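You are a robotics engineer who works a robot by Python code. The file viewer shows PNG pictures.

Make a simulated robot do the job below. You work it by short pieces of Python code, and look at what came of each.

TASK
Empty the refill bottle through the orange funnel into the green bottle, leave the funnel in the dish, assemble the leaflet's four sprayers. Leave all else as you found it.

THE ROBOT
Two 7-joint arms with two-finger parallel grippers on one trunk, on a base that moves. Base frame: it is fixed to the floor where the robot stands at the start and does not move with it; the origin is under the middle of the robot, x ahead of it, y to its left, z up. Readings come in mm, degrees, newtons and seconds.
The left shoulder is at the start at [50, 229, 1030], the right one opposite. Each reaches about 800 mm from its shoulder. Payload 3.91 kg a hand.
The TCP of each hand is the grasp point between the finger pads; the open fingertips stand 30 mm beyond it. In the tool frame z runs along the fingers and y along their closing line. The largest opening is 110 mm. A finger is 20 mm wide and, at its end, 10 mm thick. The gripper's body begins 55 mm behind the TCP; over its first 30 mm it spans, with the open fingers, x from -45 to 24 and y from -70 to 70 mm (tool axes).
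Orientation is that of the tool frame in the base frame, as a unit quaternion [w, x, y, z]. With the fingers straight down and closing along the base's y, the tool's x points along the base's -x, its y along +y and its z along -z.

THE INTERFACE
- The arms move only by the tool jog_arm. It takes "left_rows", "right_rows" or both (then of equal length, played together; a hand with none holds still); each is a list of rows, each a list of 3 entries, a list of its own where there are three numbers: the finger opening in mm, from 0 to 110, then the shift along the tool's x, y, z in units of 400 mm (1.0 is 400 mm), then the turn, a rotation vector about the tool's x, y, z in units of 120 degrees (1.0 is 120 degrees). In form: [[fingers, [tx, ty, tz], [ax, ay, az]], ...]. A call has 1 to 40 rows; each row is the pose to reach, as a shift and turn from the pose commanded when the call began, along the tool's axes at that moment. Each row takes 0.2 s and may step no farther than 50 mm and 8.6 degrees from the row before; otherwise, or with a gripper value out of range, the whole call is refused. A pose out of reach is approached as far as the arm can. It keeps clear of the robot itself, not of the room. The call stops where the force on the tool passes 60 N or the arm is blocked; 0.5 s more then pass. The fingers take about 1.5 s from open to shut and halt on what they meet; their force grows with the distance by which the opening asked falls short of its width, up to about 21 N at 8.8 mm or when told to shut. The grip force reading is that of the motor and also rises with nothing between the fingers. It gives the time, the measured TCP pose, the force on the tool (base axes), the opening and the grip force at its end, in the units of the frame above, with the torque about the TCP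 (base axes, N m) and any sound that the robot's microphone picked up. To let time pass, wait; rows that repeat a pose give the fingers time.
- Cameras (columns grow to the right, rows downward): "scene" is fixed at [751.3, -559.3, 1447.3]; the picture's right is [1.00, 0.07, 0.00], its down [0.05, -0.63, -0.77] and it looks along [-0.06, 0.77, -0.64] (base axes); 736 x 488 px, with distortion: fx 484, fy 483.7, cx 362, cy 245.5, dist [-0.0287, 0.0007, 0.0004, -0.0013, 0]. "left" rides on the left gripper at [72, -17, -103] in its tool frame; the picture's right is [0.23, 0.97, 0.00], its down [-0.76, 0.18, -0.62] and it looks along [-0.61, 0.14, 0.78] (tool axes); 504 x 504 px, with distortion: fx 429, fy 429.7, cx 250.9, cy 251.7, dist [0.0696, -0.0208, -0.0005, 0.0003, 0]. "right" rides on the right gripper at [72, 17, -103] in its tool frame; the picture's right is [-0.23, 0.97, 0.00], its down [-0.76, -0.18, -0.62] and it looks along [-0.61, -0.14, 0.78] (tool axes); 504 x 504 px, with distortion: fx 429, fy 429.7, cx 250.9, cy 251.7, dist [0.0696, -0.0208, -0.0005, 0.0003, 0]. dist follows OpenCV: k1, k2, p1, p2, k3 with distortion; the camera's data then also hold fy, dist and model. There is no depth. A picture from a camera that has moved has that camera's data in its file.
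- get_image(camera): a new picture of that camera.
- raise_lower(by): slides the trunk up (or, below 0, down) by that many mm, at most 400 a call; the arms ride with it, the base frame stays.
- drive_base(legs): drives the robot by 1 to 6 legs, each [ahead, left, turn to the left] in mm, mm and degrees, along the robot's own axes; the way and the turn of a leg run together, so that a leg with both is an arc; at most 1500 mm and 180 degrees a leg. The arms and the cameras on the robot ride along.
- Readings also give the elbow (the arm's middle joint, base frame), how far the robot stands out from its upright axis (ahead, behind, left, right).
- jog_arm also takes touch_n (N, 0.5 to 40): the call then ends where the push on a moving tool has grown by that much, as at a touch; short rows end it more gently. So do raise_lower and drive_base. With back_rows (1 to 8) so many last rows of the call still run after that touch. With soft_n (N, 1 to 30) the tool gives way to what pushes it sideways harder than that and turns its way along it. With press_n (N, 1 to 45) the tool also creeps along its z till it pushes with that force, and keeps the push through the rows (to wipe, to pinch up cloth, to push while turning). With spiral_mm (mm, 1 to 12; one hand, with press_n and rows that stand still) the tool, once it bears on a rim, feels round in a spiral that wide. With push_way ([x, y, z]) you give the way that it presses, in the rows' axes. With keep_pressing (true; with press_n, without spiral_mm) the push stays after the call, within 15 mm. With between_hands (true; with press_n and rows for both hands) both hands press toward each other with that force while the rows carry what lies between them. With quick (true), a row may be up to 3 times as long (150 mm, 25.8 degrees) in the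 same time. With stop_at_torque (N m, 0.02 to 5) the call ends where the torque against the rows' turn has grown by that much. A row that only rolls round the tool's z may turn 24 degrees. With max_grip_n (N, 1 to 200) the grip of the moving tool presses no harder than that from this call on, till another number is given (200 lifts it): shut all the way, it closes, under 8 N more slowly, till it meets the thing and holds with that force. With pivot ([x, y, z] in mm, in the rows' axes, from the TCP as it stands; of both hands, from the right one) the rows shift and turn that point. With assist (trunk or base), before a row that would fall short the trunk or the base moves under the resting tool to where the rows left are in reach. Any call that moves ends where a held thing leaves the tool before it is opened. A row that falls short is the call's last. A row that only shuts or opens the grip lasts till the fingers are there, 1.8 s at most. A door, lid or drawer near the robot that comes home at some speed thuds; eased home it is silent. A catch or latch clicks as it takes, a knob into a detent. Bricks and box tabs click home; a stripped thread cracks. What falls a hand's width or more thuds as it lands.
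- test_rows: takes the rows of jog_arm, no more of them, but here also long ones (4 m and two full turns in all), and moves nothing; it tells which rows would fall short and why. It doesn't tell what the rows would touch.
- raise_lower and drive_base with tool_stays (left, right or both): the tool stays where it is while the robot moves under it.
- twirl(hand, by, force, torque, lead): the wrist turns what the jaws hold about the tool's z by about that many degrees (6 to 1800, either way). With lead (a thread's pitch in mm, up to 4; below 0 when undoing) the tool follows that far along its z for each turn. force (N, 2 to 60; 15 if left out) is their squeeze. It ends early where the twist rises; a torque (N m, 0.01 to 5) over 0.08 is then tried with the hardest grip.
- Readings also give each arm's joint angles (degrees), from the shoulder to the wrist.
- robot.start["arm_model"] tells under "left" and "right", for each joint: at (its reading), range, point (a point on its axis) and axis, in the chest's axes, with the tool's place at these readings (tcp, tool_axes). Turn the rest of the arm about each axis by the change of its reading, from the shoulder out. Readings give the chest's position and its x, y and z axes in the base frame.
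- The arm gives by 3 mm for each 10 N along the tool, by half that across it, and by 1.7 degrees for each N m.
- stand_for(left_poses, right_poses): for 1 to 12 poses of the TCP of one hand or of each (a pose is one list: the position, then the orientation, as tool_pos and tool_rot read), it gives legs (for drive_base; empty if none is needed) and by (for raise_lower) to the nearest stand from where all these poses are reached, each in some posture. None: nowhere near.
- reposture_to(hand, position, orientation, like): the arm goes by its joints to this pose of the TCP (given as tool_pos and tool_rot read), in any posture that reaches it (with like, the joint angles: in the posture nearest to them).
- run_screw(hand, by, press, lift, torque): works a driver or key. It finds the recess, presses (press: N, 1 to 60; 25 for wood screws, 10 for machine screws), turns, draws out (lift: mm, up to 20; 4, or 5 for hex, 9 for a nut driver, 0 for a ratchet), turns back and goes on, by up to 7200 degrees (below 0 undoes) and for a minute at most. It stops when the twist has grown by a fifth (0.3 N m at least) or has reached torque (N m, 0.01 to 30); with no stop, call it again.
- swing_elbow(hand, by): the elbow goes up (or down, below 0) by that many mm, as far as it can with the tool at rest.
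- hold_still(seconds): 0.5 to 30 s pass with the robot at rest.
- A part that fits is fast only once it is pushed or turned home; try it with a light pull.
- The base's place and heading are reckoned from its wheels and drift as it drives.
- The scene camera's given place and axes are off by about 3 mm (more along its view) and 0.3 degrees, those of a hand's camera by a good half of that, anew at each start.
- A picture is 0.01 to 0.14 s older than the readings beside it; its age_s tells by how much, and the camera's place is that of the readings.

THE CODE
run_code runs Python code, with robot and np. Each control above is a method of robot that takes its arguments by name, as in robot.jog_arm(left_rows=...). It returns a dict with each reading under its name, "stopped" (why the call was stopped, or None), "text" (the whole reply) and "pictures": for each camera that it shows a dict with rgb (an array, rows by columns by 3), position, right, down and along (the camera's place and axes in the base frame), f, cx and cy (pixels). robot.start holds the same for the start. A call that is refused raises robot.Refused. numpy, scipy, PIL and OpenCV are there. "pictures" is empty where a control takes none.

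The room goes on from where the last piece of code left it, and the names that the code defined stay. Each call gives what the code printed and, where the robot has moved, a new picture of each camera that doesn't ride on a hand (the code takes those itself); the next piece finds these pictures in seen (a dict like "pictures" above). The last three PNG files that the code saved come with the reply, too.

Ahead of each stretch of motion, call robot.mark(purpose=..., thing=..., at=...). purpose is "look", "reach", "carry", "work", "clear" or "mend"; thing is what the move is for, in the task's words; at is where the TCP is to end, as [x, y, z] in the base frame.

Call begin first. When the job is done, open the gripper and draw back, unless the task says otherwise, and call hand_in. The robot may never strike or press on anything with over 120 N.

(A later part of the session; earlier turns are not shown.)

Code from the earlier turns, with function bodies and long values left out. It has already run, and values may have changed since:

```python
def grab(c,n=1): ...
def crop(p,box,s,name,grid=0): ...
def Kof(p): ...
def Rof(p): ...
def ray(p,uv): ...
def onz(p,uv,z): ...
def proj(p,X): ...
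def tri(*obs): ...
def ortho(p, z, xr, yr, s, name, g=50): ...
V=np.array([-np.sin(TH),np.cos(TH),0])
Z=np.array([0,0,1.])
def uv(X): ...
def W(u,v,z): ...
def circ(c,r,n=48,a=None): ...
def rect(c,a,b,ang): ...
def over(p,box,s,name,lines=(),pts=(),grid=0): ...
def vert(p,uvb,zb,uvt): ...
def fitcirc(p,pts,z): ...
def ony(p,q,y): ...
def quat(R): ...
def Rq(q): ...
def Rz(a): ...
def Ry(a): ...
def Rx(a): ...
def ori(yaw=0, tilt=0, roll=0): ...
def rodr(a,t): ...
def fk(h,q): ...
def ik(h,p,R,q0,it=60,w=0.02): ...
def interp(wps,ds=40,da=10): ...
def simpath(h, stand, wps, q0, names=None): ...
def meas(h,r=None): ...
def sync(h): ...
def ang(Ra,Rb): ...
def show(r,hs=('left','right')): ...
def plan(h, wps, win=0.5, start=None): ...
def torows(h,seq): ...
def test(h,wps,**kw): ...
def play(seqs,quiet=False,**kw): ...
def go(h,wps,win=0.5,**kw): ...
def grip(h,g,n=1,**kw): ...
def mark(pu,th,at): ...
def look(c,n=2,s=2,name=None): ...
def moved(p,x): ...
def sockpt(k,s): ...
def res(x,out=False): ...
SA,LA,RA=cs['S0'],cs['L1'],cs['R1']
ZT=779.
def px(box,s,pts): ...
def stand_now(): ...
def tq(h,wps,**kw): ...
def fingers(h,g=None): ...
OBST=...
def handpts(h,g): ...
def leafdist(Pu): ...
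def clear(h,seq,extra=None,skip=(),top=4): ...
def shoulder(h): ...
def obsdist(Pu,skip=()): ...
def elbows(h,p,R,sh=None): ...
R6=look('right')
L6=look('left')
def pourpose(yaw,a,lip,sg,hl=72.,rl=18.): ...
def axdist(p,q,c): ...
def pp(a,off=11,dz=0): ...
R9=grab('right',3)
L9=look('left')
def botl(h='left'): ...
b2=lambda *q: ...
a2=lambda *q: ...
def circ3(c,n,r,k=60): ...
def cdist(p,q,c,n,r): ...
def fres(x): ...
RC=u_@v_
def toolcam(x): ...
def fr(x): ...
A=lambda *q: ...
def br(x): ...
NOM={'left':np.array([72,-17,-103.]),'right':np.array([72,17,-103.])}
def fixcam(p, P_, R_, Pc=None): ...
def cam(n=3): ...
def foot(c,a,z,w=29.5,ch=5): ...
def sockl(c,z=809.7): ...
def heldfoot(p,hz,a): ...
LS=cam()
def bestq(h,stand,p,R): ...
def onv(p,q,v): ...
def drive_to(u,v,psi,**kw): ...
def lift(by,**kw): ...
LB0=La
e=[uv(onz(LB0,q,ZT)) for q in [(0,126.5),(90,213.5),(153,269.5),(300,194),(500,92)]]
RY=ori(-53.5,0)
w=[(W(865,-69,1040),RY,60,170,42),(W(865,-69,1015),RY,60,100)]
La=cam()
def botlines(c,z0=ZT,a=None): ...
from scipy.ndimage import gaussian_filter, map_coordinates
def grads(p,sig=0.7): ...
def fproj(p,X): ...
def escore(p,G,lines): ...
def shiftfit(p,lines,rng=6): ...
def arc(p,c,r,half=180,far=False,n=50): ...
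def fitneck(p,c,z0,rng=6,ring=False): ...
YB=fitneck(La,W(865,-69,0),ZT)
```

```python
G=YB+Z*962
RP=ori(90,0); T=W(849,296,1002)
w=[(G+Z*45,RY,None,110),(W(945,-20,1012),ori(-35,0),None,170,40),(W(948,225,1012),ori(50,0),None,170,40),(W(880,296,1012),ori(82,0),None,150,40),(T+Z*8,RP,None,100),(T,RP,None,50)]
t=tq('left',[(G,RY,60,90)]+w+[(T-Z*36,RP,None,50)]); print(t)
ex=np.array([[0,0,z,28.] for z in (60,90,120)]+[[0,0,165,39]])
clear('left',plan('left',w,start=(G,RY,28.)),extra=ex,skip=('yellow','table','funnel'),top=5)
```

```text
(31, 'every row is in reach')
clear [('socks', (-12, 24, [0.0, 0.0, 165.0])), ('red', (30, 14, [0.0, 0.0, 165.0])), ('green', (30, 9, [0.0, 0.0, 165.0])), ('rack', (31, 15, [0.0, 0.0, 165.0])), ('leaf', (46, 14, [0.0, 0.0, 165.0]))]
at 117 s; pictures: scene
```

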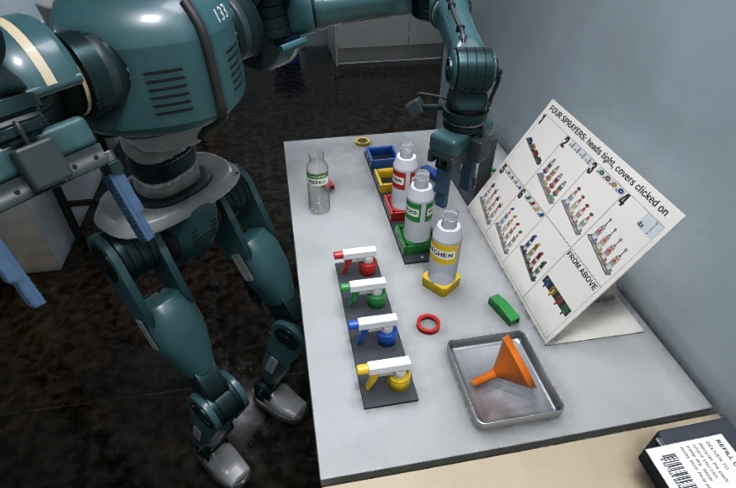

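```python
mark('reach','yellow bottle',G)
go('left',[(G,RY,60,90)],win=0.4,quiet=True)
r=grip('left',0)
if 25<r['left_finger_gap']<32:
    mark('carry','yellow bottle',T-Z*36)
    go('left',w)
La=cam()
over(La,(100,0,420,280),4,'left.png',sockl(W(848.8,296.3,0))+heldfoot(La,183,0),grid=20)
Sb=grab('scene',3); over(Sb,(350,100,440,230),8,'a.png',sockl(W(846.2,295.9,0))+heldfoot(La,183,0))
```

```text
left uvz [865.4 -70.8 960.2] cmd-err [ 0.8  0.3 -1.8] 0.2 deg gap 27.1 gf 21.2 F [-0.  -0.2  0.1] T [-0.03, 0.0, 0.03] q [  93.   42. -105.   97.   91.  -77.   46.] elb [ 894.  221. 1219.]
t 119.7 stopped: None | left joints allow a turn about the tool's z of: [210.0, -120.0]
left uvz [ 849.6  296.4 1001.3] cmd-err [ 0.6  0.4 -0.7] 0.2 deg gap 27.1 gf 20.5 F [ 0.5 -0.6 -0.9] T [-0.01, 0.03, 0.02] q [ 104.  121. -103.  136.   84.  -95.  151.] elb [ 686.  547. 1171.]
t 125.1 stopped: None | left joints allow a turn about the tool's z of: [320.0, -20.0]
at 125 s; pictures: scene, left.png, a.png
```

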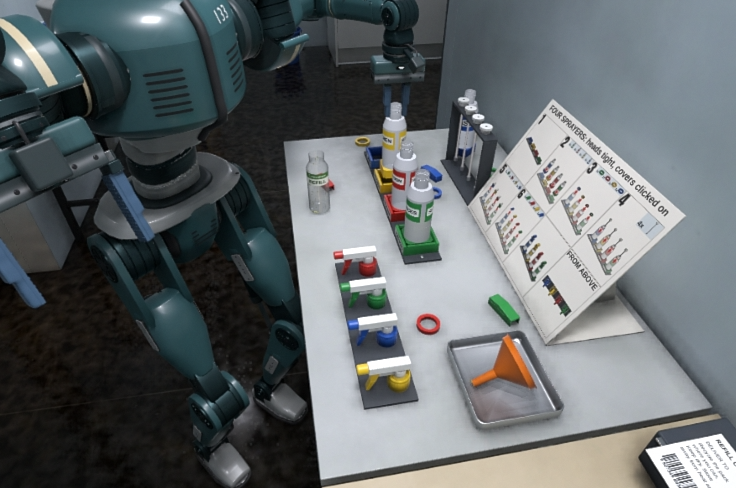

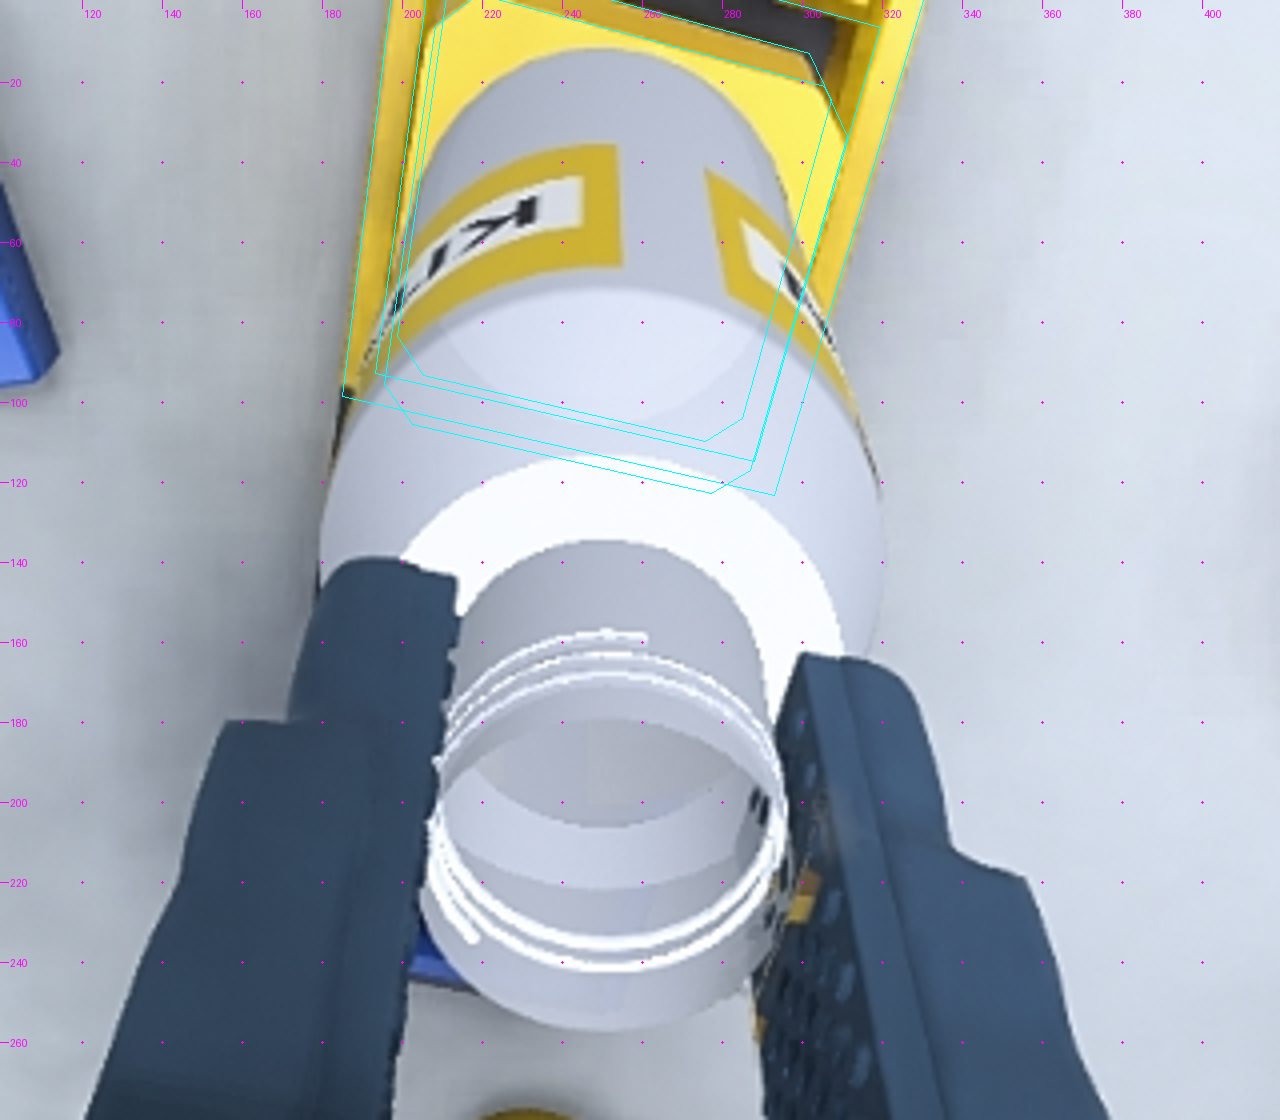

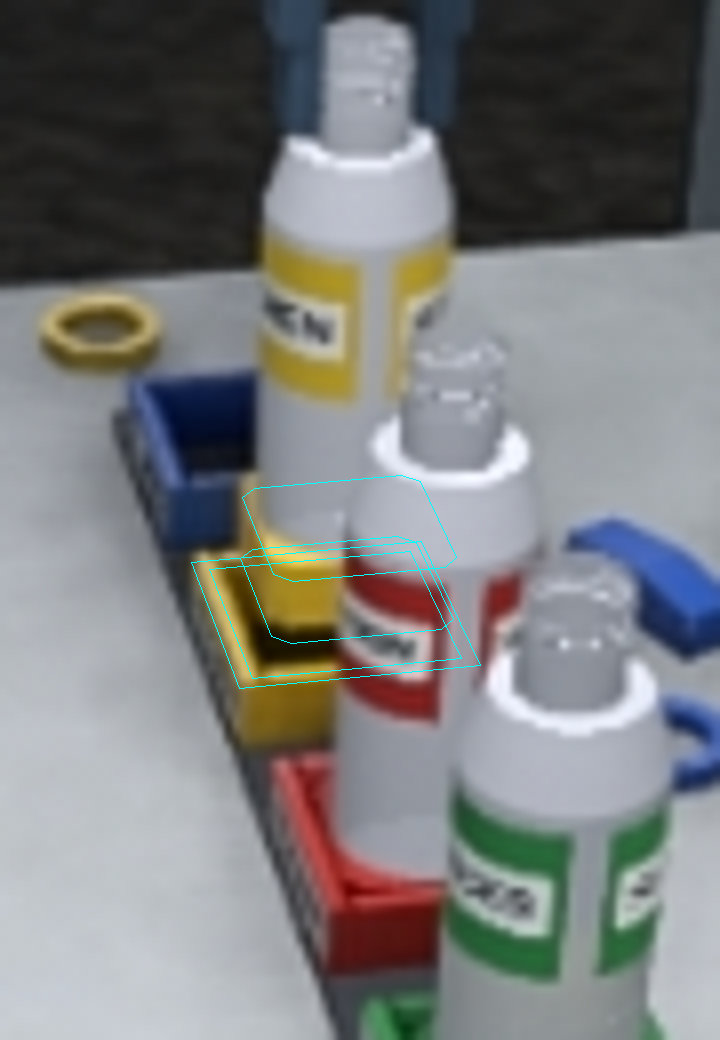

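```python
T=W(848.9,295.5,965)
mark('carry','yellow bottle',T)
go('left',[(T+Z*33,RP,None,30),(T-Z*4,RP,None,25)],win=0.2,touch_n=5)
if meas('left')[0][2]<969:
    LY=cam(); over(LY,(100,0,420,280),3,'b.png',sockl(W(848.8,296.3,0)),grid=20)
    mark('clear','yellow bottle',T+Z*60)
    grip('left',56,quiet=True)
    RBl=ori(38,0)
    w=[(T+Z*70,RP,56,140),(W(1095,443,1050),RBl,56,200),(W(1095,443,1020),RBl,56,100)]
    t=tq('left',w); print(t); clear('left',plan('left',w),skip=('funnel','yellow'))
    if 'short' not in t[1]:
        mark('reach','blue bottle',W(1095,443,962))
        go('left',w)
        La=cam(); BB=fitneck(La,W(1095,443,0),ZT,10)
        over(La,(130,0,390,220),4,'a.png',botlines(BB,a=38),grid=10)
```

```text
left uvz [850.1 295.2 967.4] cmd-err [ 1.2 -0.3  6.4] 0.0 deg gap 27.1 gf 20.6 F [-0.2  0.6  1.4] T [-0.04, 0.02, 0.02] q [ 103.  121. -110.  135.   79.  -88.  151.] elb [ 687.  546. 1172.]
t 127.6 stopped: stopped in row 10 (left hand): the force on the tool changed by as much as was asked; the commanded pose now lies on the row's line, as far along as the tool got | left joints allow a turn about the tool's z of: [320.0, -20.0] / stopped in row 10 (left hand): the force on the tool changed by as much as was asked; the commanded pose now lies on the row's line, as far along as the tool got
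(14, 'every row is in reach')
clear [('blue', (31, 13, [-5.0, 33.0, 25.0])), ('rack', (40, 7, [-5.0, -33.0, 25.0])), ('wall', (42, 13, [-37.0, -62.0, -63.0])), ('red', (85, 1, [5.0, 33.0, 25.0]))]
left uvz [1095.5  443.2 1019.4] cmd-err [ 0.5  0.2 -0.6] 0.4 deg gap 56.4 gf 0.0 F [ 0.5 -0.2  0.5] T [-0.02, 0.03, -0.01] q [ 95.  96. -94.  62.  89. -91.  50.] elb [ 797.  486. 1205.]
t 131.5 stopped: None | left joints allow a turn about the tool's z of: [220.0, -120.0]
neck [1087.1  438.3    0. ] score 6.02
at 132 s; pictures: scene, b.png, a.png
```

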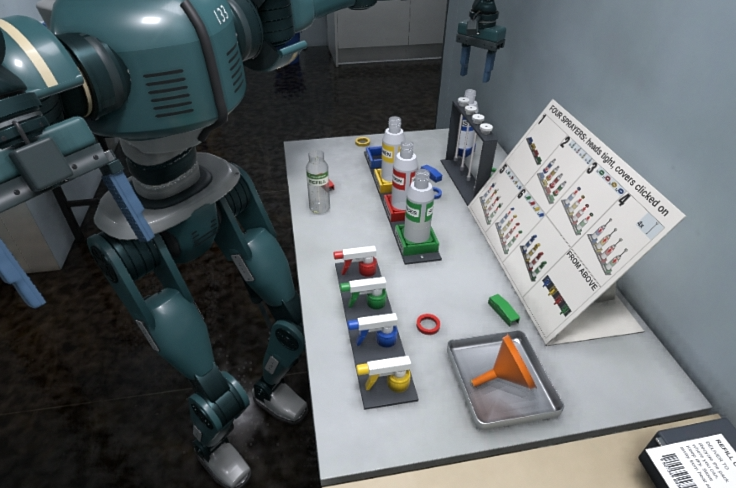

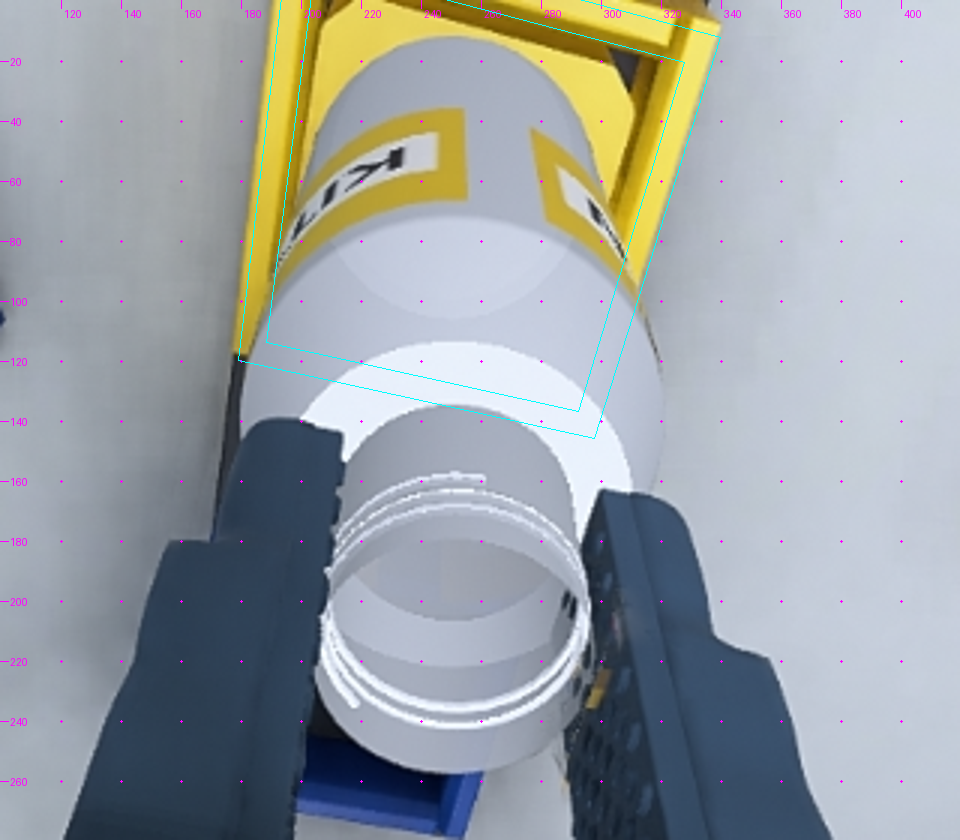

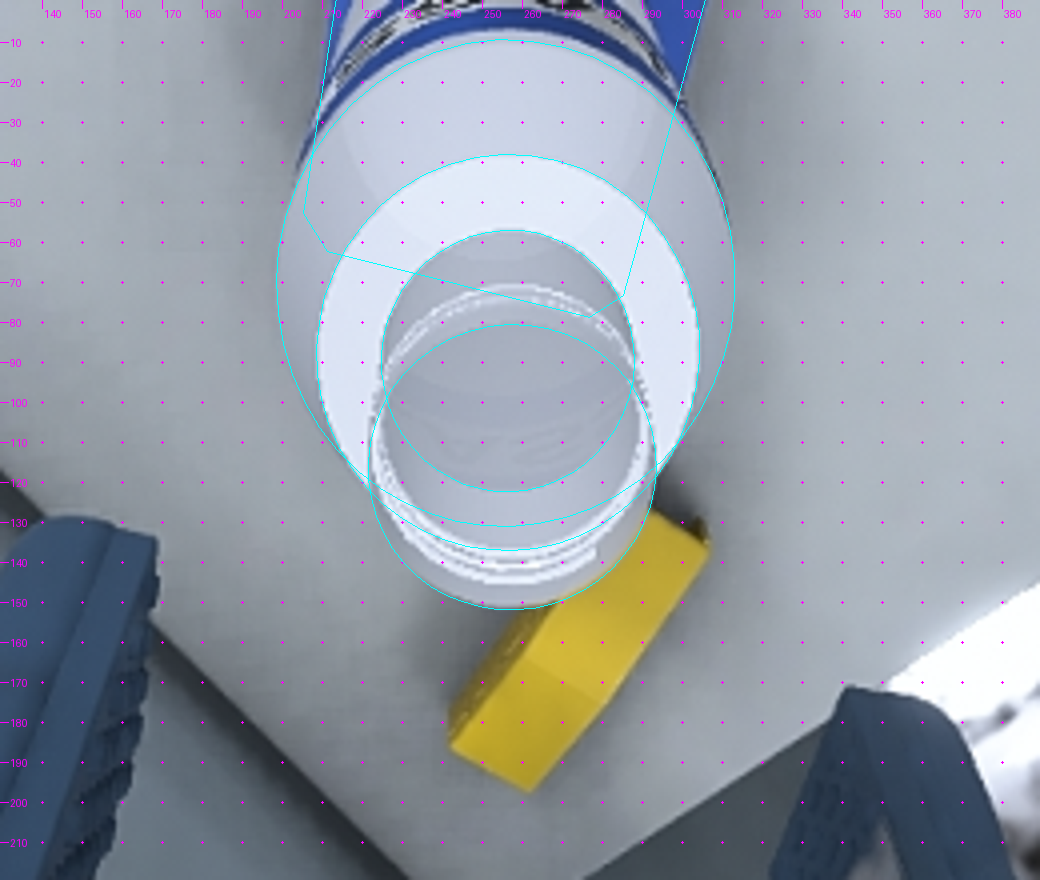

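```python
LYC=La; OBST['yellow']=('c',849,294,29,963); OBST.pop('funnel')
G=BB+Z*962
RP=ori(0,0); T=W(848.6,414.3,1002)
w=[(G+Z*45+V*10,RBl,None,110),(W(1000,458,1012),ori(25,0),None,170,40),(T+Z*10,RP,None,170),(T,RP,None,50)]
t=tq('left',[(G,RBl,56,90)]+w+[(T-Z*36,RP,None,50)]); print(t)
clear('left',plan('left',w,start=(G,RBl,28.)),extra=ex,skip=('blue','table','socks'),top=5)
if 'short' not in t[1]:
    mark('reach','blue bottle',G)
    go('left',[(G+Z*40,RBl,56,90),(G,RBl,56,90)],win=0.4,quiet=True)
    r=grip('left',0)
    if 25<r['left_finger_gap']<32:
        mark('carry','blue bottle',T-Z*36)
        go('left',w)
La=cam()
over(La,(100,0,420,280),4,'left.png',sockl(W(848.6,414,0))+heldfoot(La,183,0),grid=20)
```

```text
(20, 'every row is in reach')
clear [('rack', (21, 0, [0.0, 0.0, 165.0])), ('wall', (50, 1, [-37.0, -62.0, -63.0])), ('yellow', (52, 11, [0.0, 0.0, 165.0])), ('red', (170, 11, [0.0, 0.0, 165.0])), ('leaf', (202, 0, [16.0, -62.0, -63.0]))]
left uvz [1086.2  438.5  960.4] cmd-err [-0.9  0.2 -1.6] 0.4 deg gap 27.4 gf 21.1 F [-0.8 -0.4 -0.4] T [0.02, 0.0, 0.01] q [  90.   97. -101.   65.   95.  -80.   51.] elb [ 796.  483. 1201.]
t 134.1 stopped: None | left joints allow a turn about the tool's z of: [220.0, -120.0]
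left uvz [ 847.7  414.7 1000.8] cmd-err [-0.9  0.4 -1.2] 0.3 deg gap 27.4 gf 20.7 F [ 0.2  0.1 -0.9] T [0.0, 0.0, -0.01] q [ 96. 139. -95. 127.  86. -92.  34.] elb [ 591.  566. 1185.]
t 137.0 stopped: None | left joints allow a turn about the tool's z of: [200.0, -140.0]
at 137 s; pictures: scene, left.png
```

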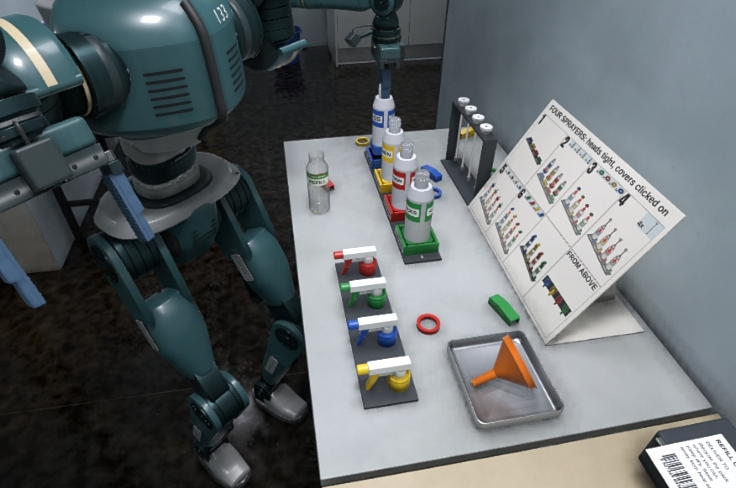

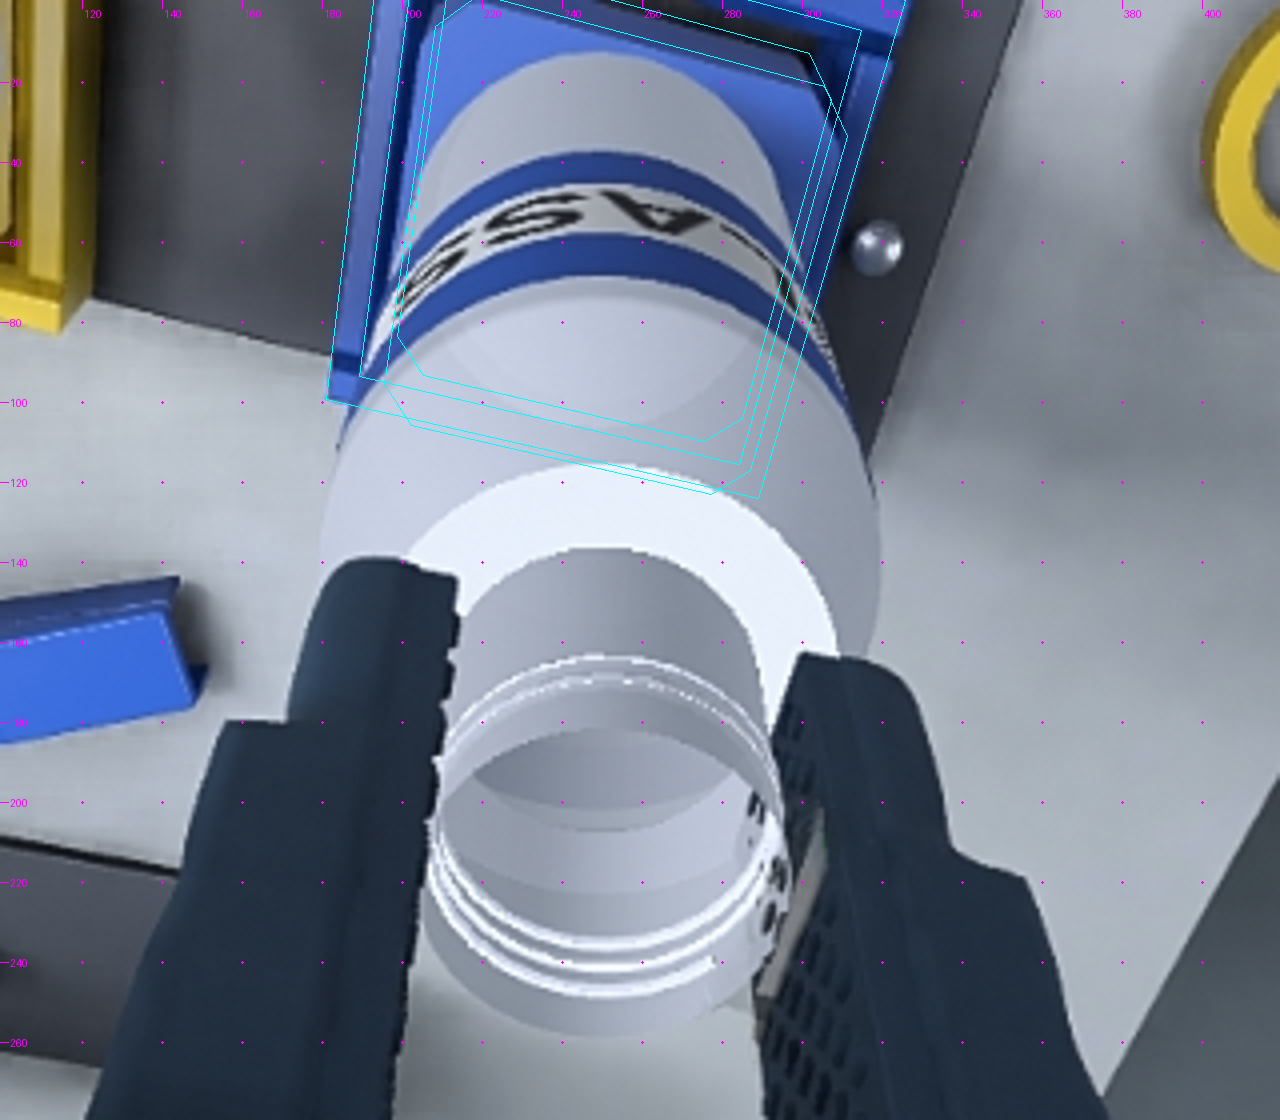

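```python
T=W(848.7,414.4,965)
mark('carry','blue bottle',T)
go('left',[(T+Z*33,RP,None,30),(T-Z*4,RP,None,25)],win=0.2,touch_n=5)
LBl=cam(); over(LBl,(0,0,504,300),2.5,'left.png',sockl(W(848.6,414,0)),grid=50)
def toolfrom(p):
    Rt=Rof(p)@RC.T; return p['position']-Rt@NOM['left'],Rt
def boxl(P_,R_,xr,yr,zr):
    f=lambda x,y,z: P_+R_@np.array([x,y,z])
    L=[np.array([f(xr[i],yr[j],z) for i,j in [(0,0),(0,1),(1,1),(1,0),(0,0)]]) for z in zr]
    return L+[np.array([f(x,y,z) for z in zr]) for x in xr for y in yr]
P6,Q6=toolfrom(L6)
over(R6,(250,40,504,260),5,'a.png',boxl(P6,Q6,(-24,24),(-70,70),(-55,-110))+boxl(P6,Q6,(57,87),(-32,-2),(-100,-130)))
P_,R_=meas('left'); Sb=grab('scene',4)
P9,Q9=toolfrom(L9)
over(R9,(250,100,504,300),5,'b.png',boxl(P9,Q9,(-24,24),(-70,70),(-55,-110)))
```

```text
left uvz [848.7 414.3 966.2] cmd-err [ 0.  -0.1  5.2] 0.3 deg gap 27.4 gf 20.5 F [ 0.7 -0.9  0.9] T [0.05, 0.0, 0.03] q [  96.  138. -102.  126.   82.  -86.   34.] elb [ 590.  562. 1178.]
t 139.5 stopped: stopped in row 10 (left hand): the force on the tool changed by as much as was asked; the commanded pose now lies on the row's line, as far along as the tool got | left joints allow a turn about the tool's z of: [200.0, -140.0] / stopped in row 10 (left hand): the force on the tool changed by as much as was asked; the commanded pose now lies on the row's line, as far along as the tool got
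at 139 s; pictures: scene, left.png, a.png, b.png
```

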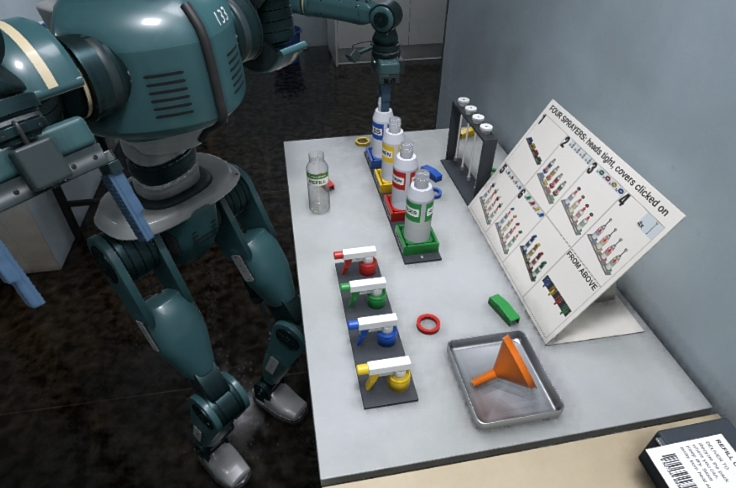

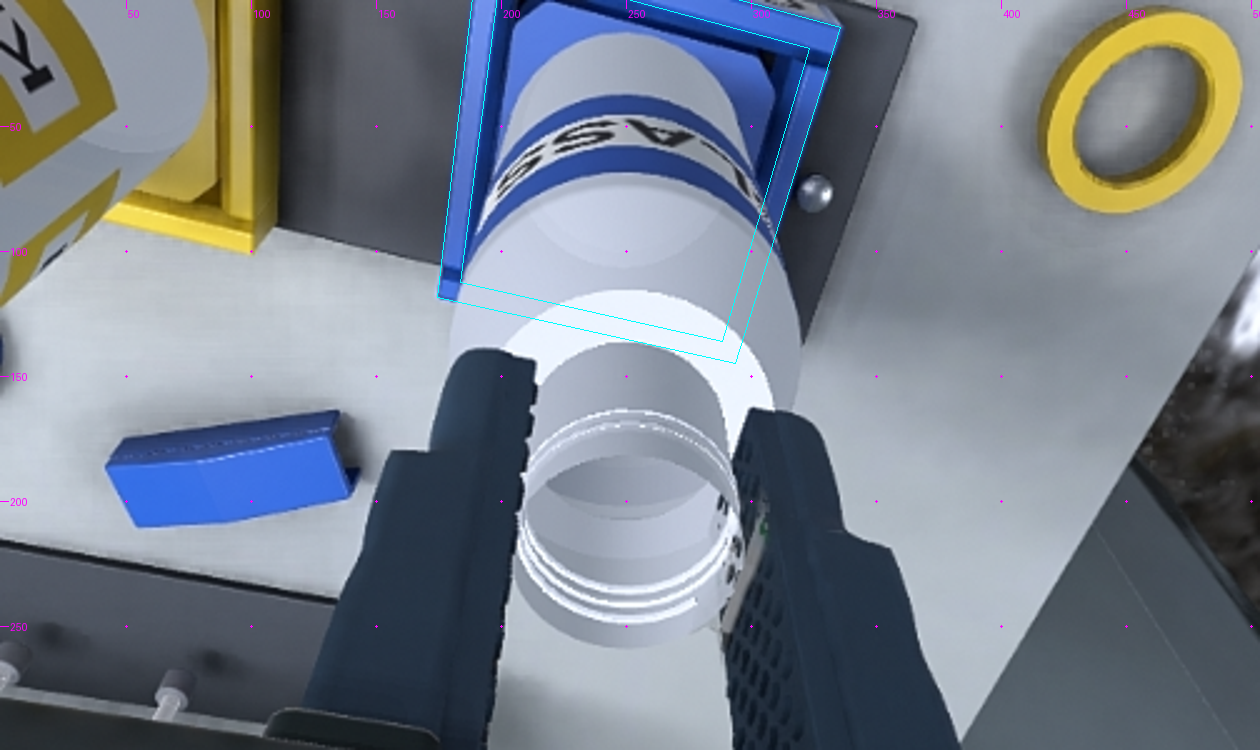

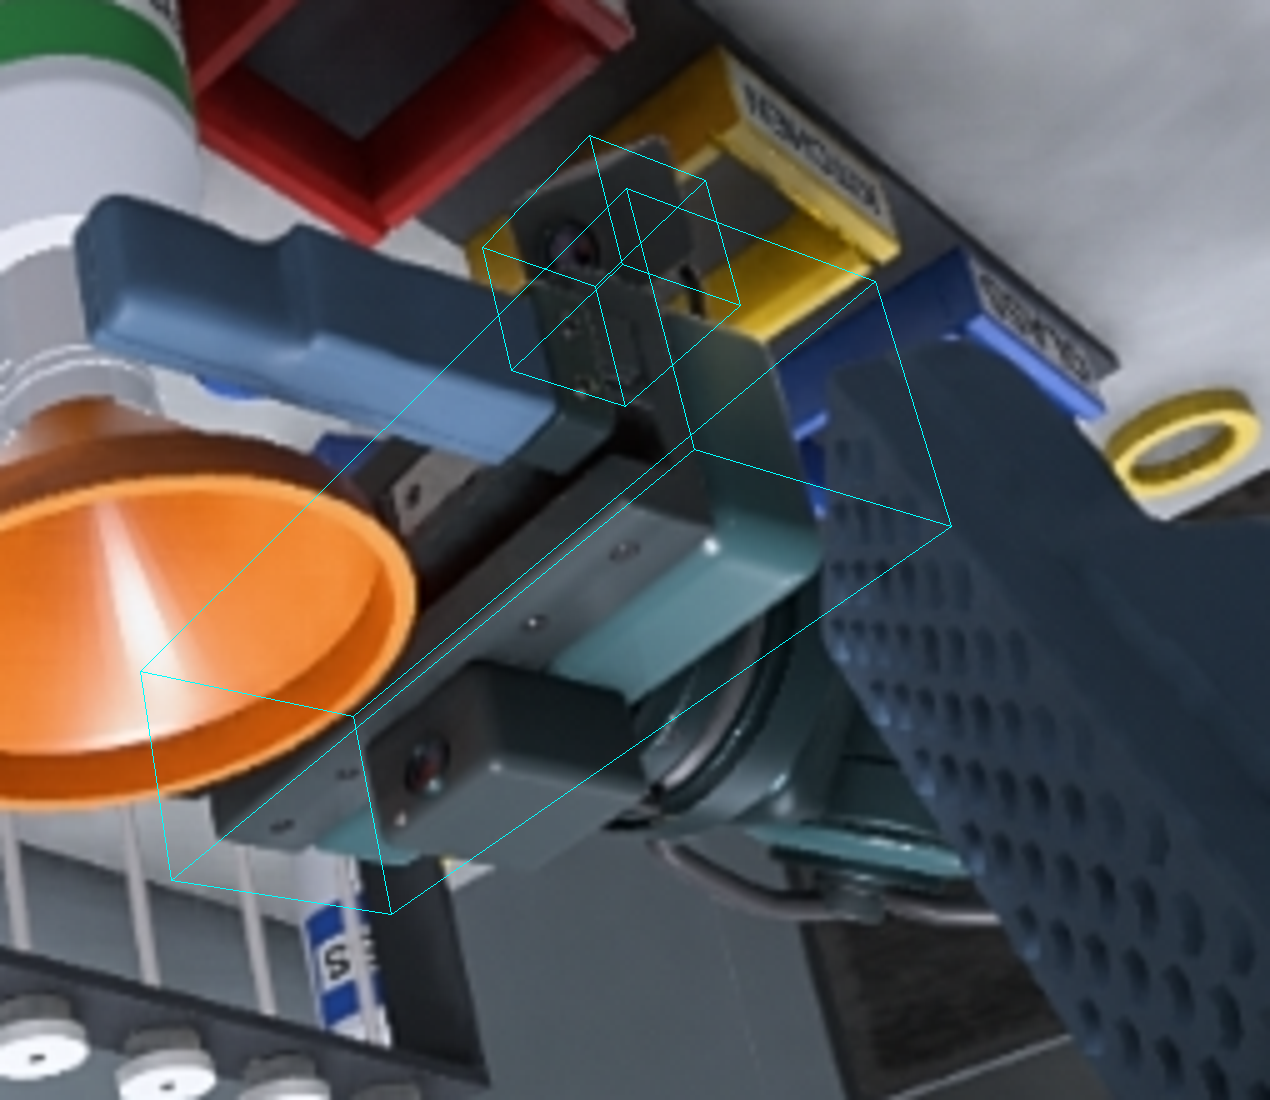

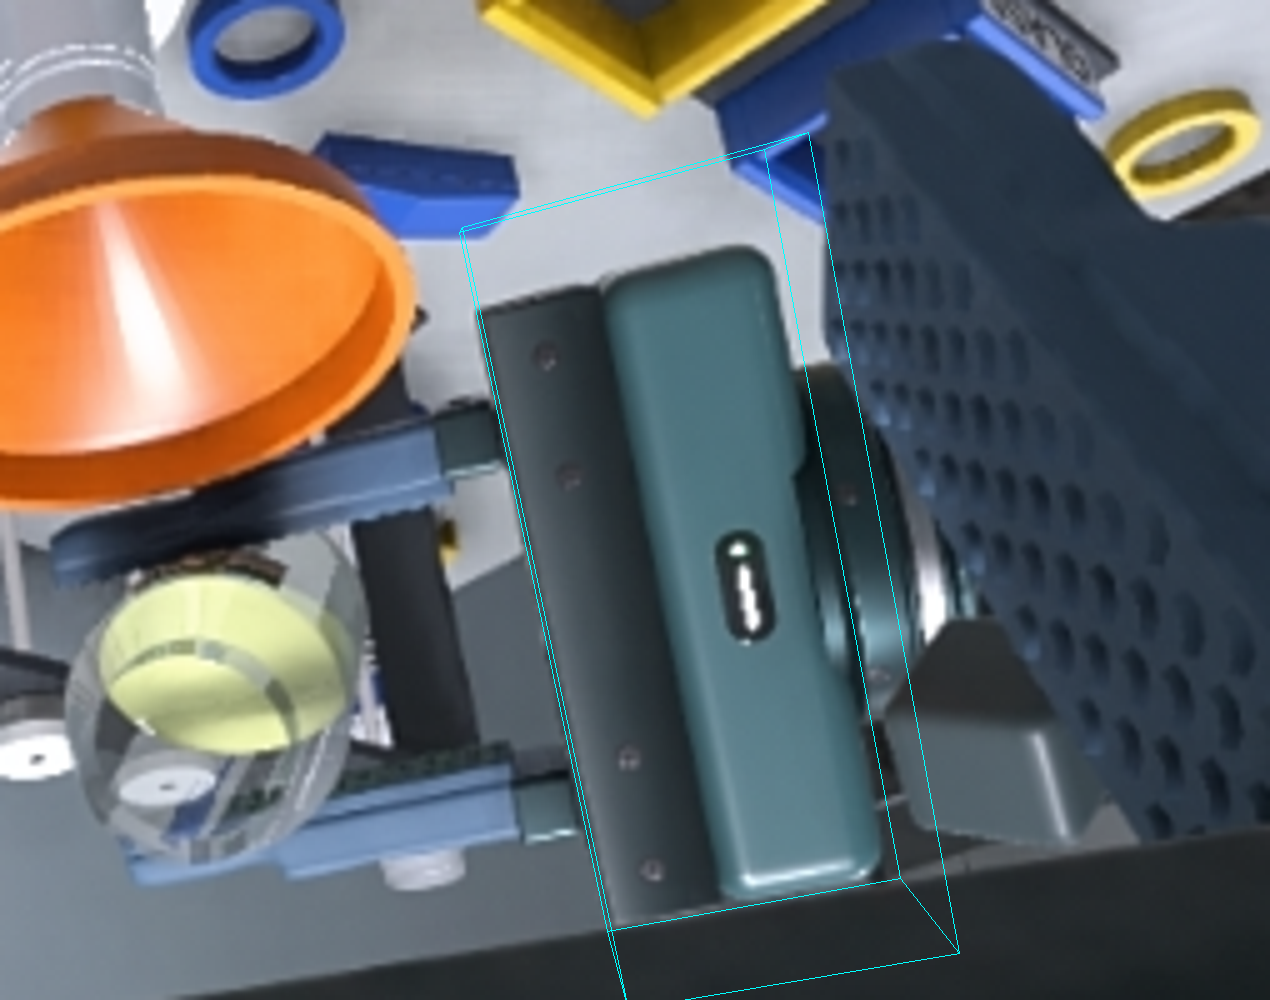

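```python
OBST['blue']=('c',849,414,29,963)
def handpts(h,g):
    S=[]
    for s in (1,-1):
        for z in (25,10,-10,-30,-50):
            t=5 if z>5 else 8
            for x in(-10+t,10-t): S.append((x,s*(g/2+t+1),z,t))
    for x in (-19,0,19):
        for y in (-55,-28,0,28,55):
            for z in (-60,-78,-96): S.append((x,y,z,6))
    S+=[(-34,y,z,12) for y in (-8,8) for z in (-72,-100)]
    S+=[(84,-20 if h=='left' else 20,-119,24),(0,0,-125,42),(0,0,-155,45),(0,0,-190,58)]
    return np.array(S,float)
o=px((0,0),2.5,[(1047,140),(1065,195),(1120,213),(1185,185),(1232,125),(1243,75),(1215,22),(1165,12),(1100,40),(1060,90)])
i_=px((0,0),2.5,[(1073,135),(1082,170),(1120,185),(1170,165),(1208,115),(1213,75),(1195,48),(1160,44),(1115,65),(1085,100)])
for z in (787,788,789): 
    c,r=fitcirc(LBl,o,z); c2,r2=fitcirc(LBl,i_,z); print(uv(c),r,uv(c2),r2)
crop(LBl,(400,0,504,100),9,'a.png',10)
P_,R_=meas('left'); over(Sb,(330,10,430,110),9,'b.png',[circ3(P_+R_@np.array([84,-20,-119]),P_-Sb['position'],24),circ3(P_+R_@np.array([0,0,-190]),P_-Sb['position'],58)])
for y in (0,-30,30):
    RYr=ori(y,0)
    w=[(W(849,414,1030),ori(0,0),64,140),(W(812,534,1000),RYr,64,200),(W(812,534,811),RYr,64,200),(W(812,534,1010),RYr,64,200),(W(849,294,1010),RYr,64,200),(W(849,294,965),RYr,64,200)]
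    print(y,tq('left',w))
```

```text
[815.7 533.3 787. ] 21.78936517855591 [815.5 533.3 787. ] 15.369948223384771
[815.6 532.8 788. ] 21.711856896419036 [815.4 532.8 788. ] 15.315274841491176
[815.4 532.3 789. ] 21.63434861428405 [815.3 532.3 789. ] 15.26060145962687
0 (25, 'left hand would fall short: row 6, 7, 17, 18, 19, 20, 21, 22 (row 6: joint 2 at its end (1 is at the shoulder); short by 33.0 mm and 0.0 degrees; another posture of the arm reaches the last pose; with assist the robot looks for a place from which the rows are in reach)')
-30 (26, 'left hand would fall short: row 6, 7, 8, 18, 19, 20 (row 6: joint 2 at its end (1 is at the shoulder); short by 19.0 mm and 4.0 degrees; another posture of the arm reaches the last pose; with assist the robot looks for a place from which the rows are in reach)')
30 (26, 'left hand would fall short: row 6, 7, 8, 18, 19, 20 (row 6: joint 2 at its end (1 is at the shoulder); short by 19.0 mm and 4.0 degrees; another posture of the arm reaches the last pose; with assist the robot looks for a place from which the rows are in reach)')
at 139 s; pictures: scene, a.png, b.png
```

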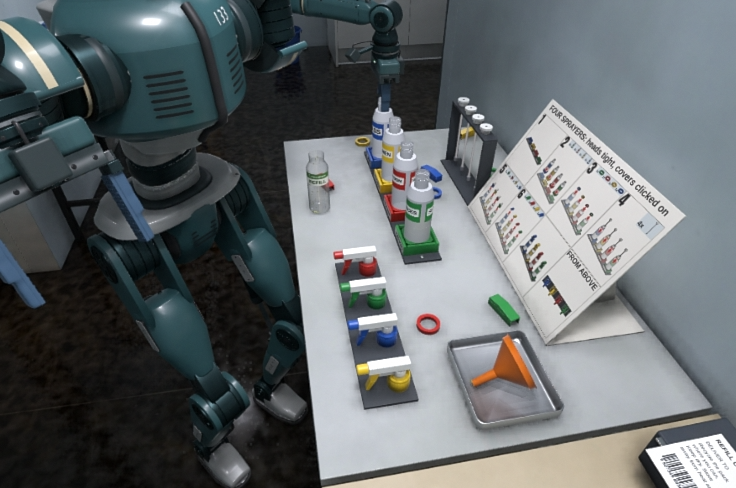

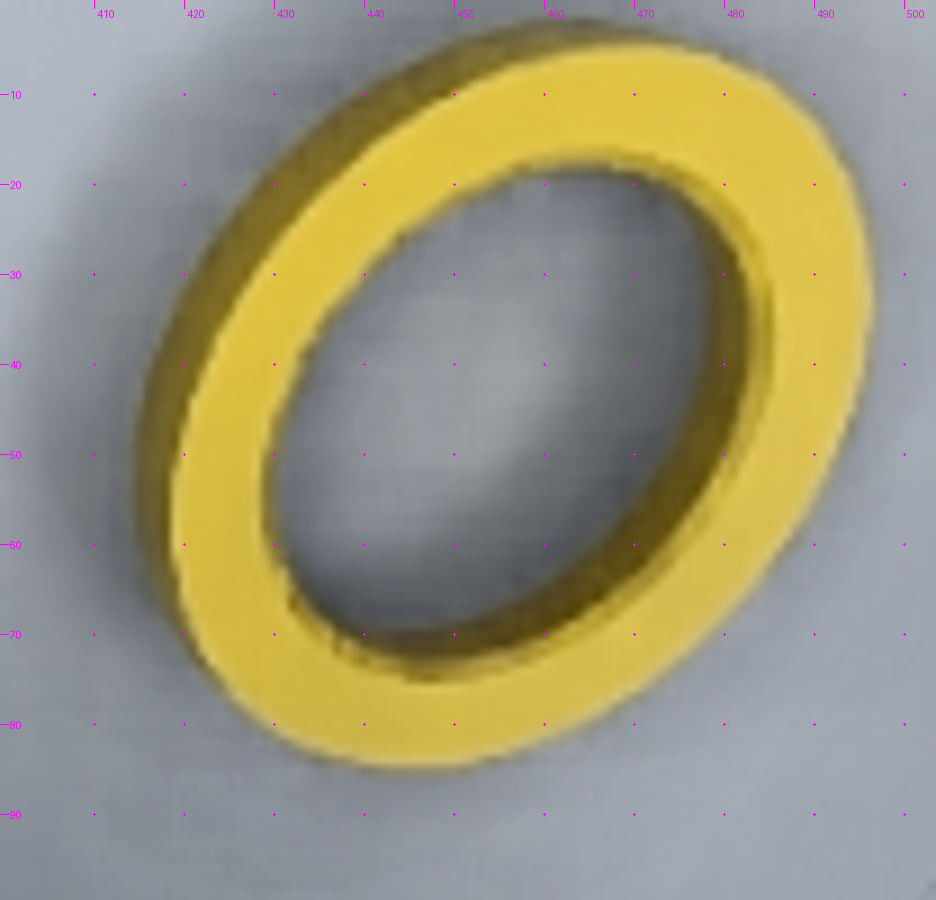

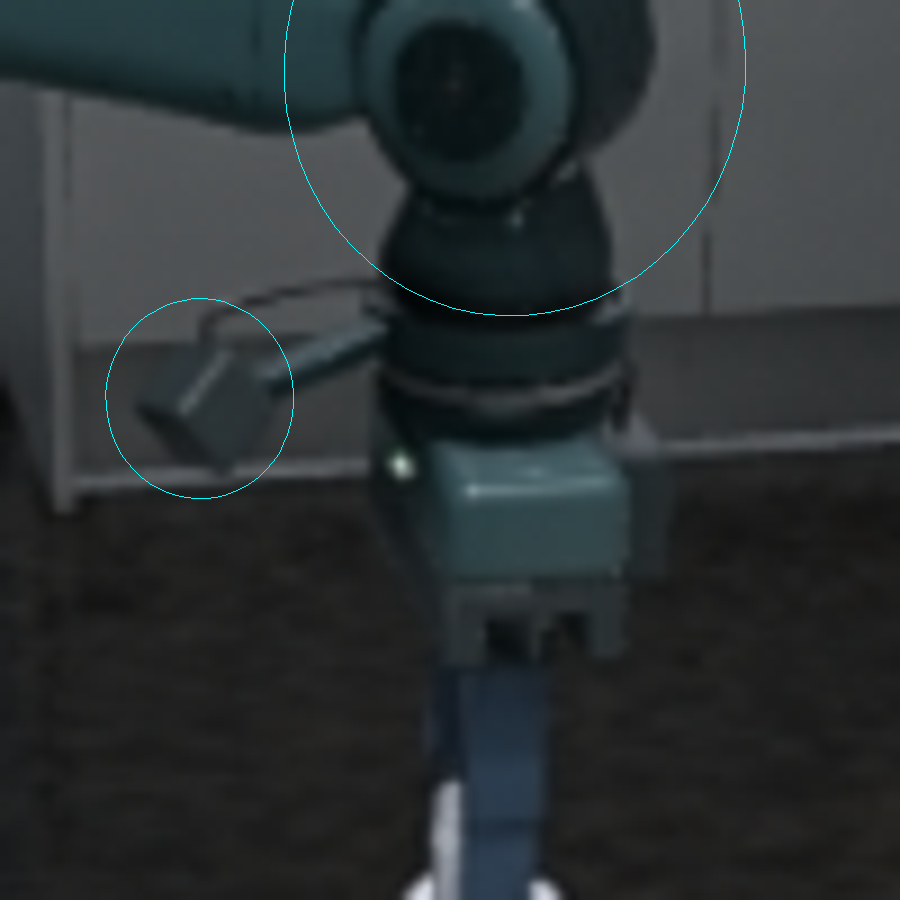

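```python
YR=W(815.6,532.8,0)
for y in (-30,-60,-90):
  for mid in [[(880,470,1005),(850,515,940)],[(900,470,1005),(870,525,900)]]:
    RYr=ori(y,0)
    w=[(W(849,414,1010),ori(0,0),62,140),(W(*mid[0]),ori(y*.5,0),62,200),(W(*mid[1]),RYr,62,200),(YR+Z*850,RYr,62,200),(YR+Z*811,RYr,62,100)]
    wb=[(YR+Z*850,RYr,62,200),(W(*mid[1]),RYr,62,200),(W(mid[0][0],mid[0][1],1015),RYr,62,200),(W(849,294,1015),RYr,64,200),(W(849,294,965),RYr,64,200)]
    print(y,mid,tq('left',w+wb)[1][:150]); clear('left',plan('left',w)[3:],skip=('table',),top=2)
```

```text
-30 [(880, 470, 1005), (850, 515, 940)] every row is in reach
clear [('blue', (2, 1, [-5.0, -37.0, 25.0])), ('socks', (37, 9, [-2.0, -40.0, -10.0]))]
-30 [(900, 470, 1005), (870, 525, 900)] every row is in reach
clear [('blue', (2, 1, [5.0, -37.0, 25.0])), ('socks', (37, 9, [-2.0, -40.0, -10.0]))]
-60 [(880, 470, 1005), (850, 515, 940)] every row is in reach
clear [('blue', (3, 3, [-5.0, -37.0, 25.0])), ('socks', (54, 9, [-5.0, -37.0, 25.0]))]
-60 [(900, 470, 1005), (870, 525, 900)] every row is in reach
clear [('blue', (4, 3, [5.0, -37.0, 25.0])), ('socks', (53, 9, [-5.0, -37.0, 25.0]))]
-90 [(880, 470, 1005), (850, 515, 940)] every row is in reach
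clear [('blue', (6, 5, [-5.0, -37.0, 25.0])), ('yellow', (63, 0, [-5.0, -37.0, 25.0]))]
-90 [(900, 470, 1005), (870, 525, 900)] every row is in reach
clear [('blue', (7, 5, [-5.0, -37.0, 25.0])), ('yellow', (63, 0, [-5.0, -37.0, 25.0]))]
at 139 s; pictures: scene
```

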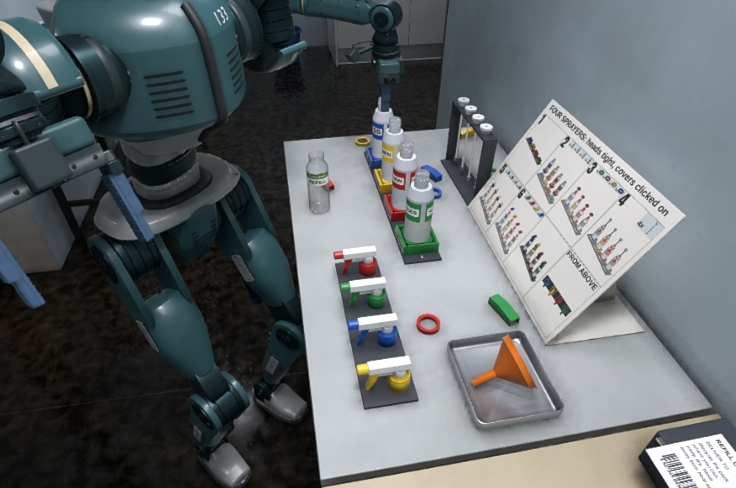

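```python
BOT={'green':W(849.3,54,0),'red':W(849,174,0),'yellow':W(849,294.5,0),'blue':W(848.7,414.3,0)}
for c in BOT:
    q=uv(BOT[c]); OBST[c]=('c',q[0],q[1],28,928); OBST[c+'N']=('c',q[0],q[1],15,963)
RYr=ori(-65,0)
mark('clear','blue bottle',W(849,414,1015))
grip('left',62,quiet=True)
w=[(W(849,414,1015),ori(0,0),62,140),(W(885,475,1010),ori(-32,0),62,200),(W(850,520,935),RYr,62,200),(YR+Z*845,RYr,62,170)]
t=tq('left',w);print(t); clear('left',plan('left',w),skip=('table',),top=3)
def fitring(p,c,z,rng=6,both=True):
    c=np.array([c[0],c[1],z]); d,s=shiftfit(p,[arc(p,c,21.7,180,n=70)]+([arc(p,c,15.3,80)] if both else []),rng); print('ring',uv(c+d),'score %.2f'%s); return c+d
if 'short' not in t[1]:
    mark('reach','yellow ring',YR+Z*811)
    go('left',w)
    La=cam(); c=fitring(La,YR,787)
    over(La,(130,30,380,250),4,'a.png',[circ(c,21.7),circ(c,15.3),circ(c-Z*8,21.7)],grid=20)
```

```text
(16, 'every row is in reach')
clear [('blue', (16, 0, [-5.0, -37.0, 25.0])), ('blueN', (17, 0, [5.0, 37.0, 10.0])), ('yellow', (53, 0, [-5.0, -37.0, 25.0]))]
left uvz [816.  533.  845.4] cmd-err [0.4 0.2 0.4] 0.4 deg gap 62.1 gf 0.0 F [-0.  -0.6 -0.3] T [-0.02, -0.01, 0.01] q [  81.  138. -124.  106.   85.  -50.  -52.] elb [ 590.  567. 1225.]
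t 143.9 stopped: None | left joints allow a turn about the tool's z of: [120.0, -220.0]
ring [816.5 533.1 787. ] score 6.72
at 144 s; pictures: scene, a.png
```

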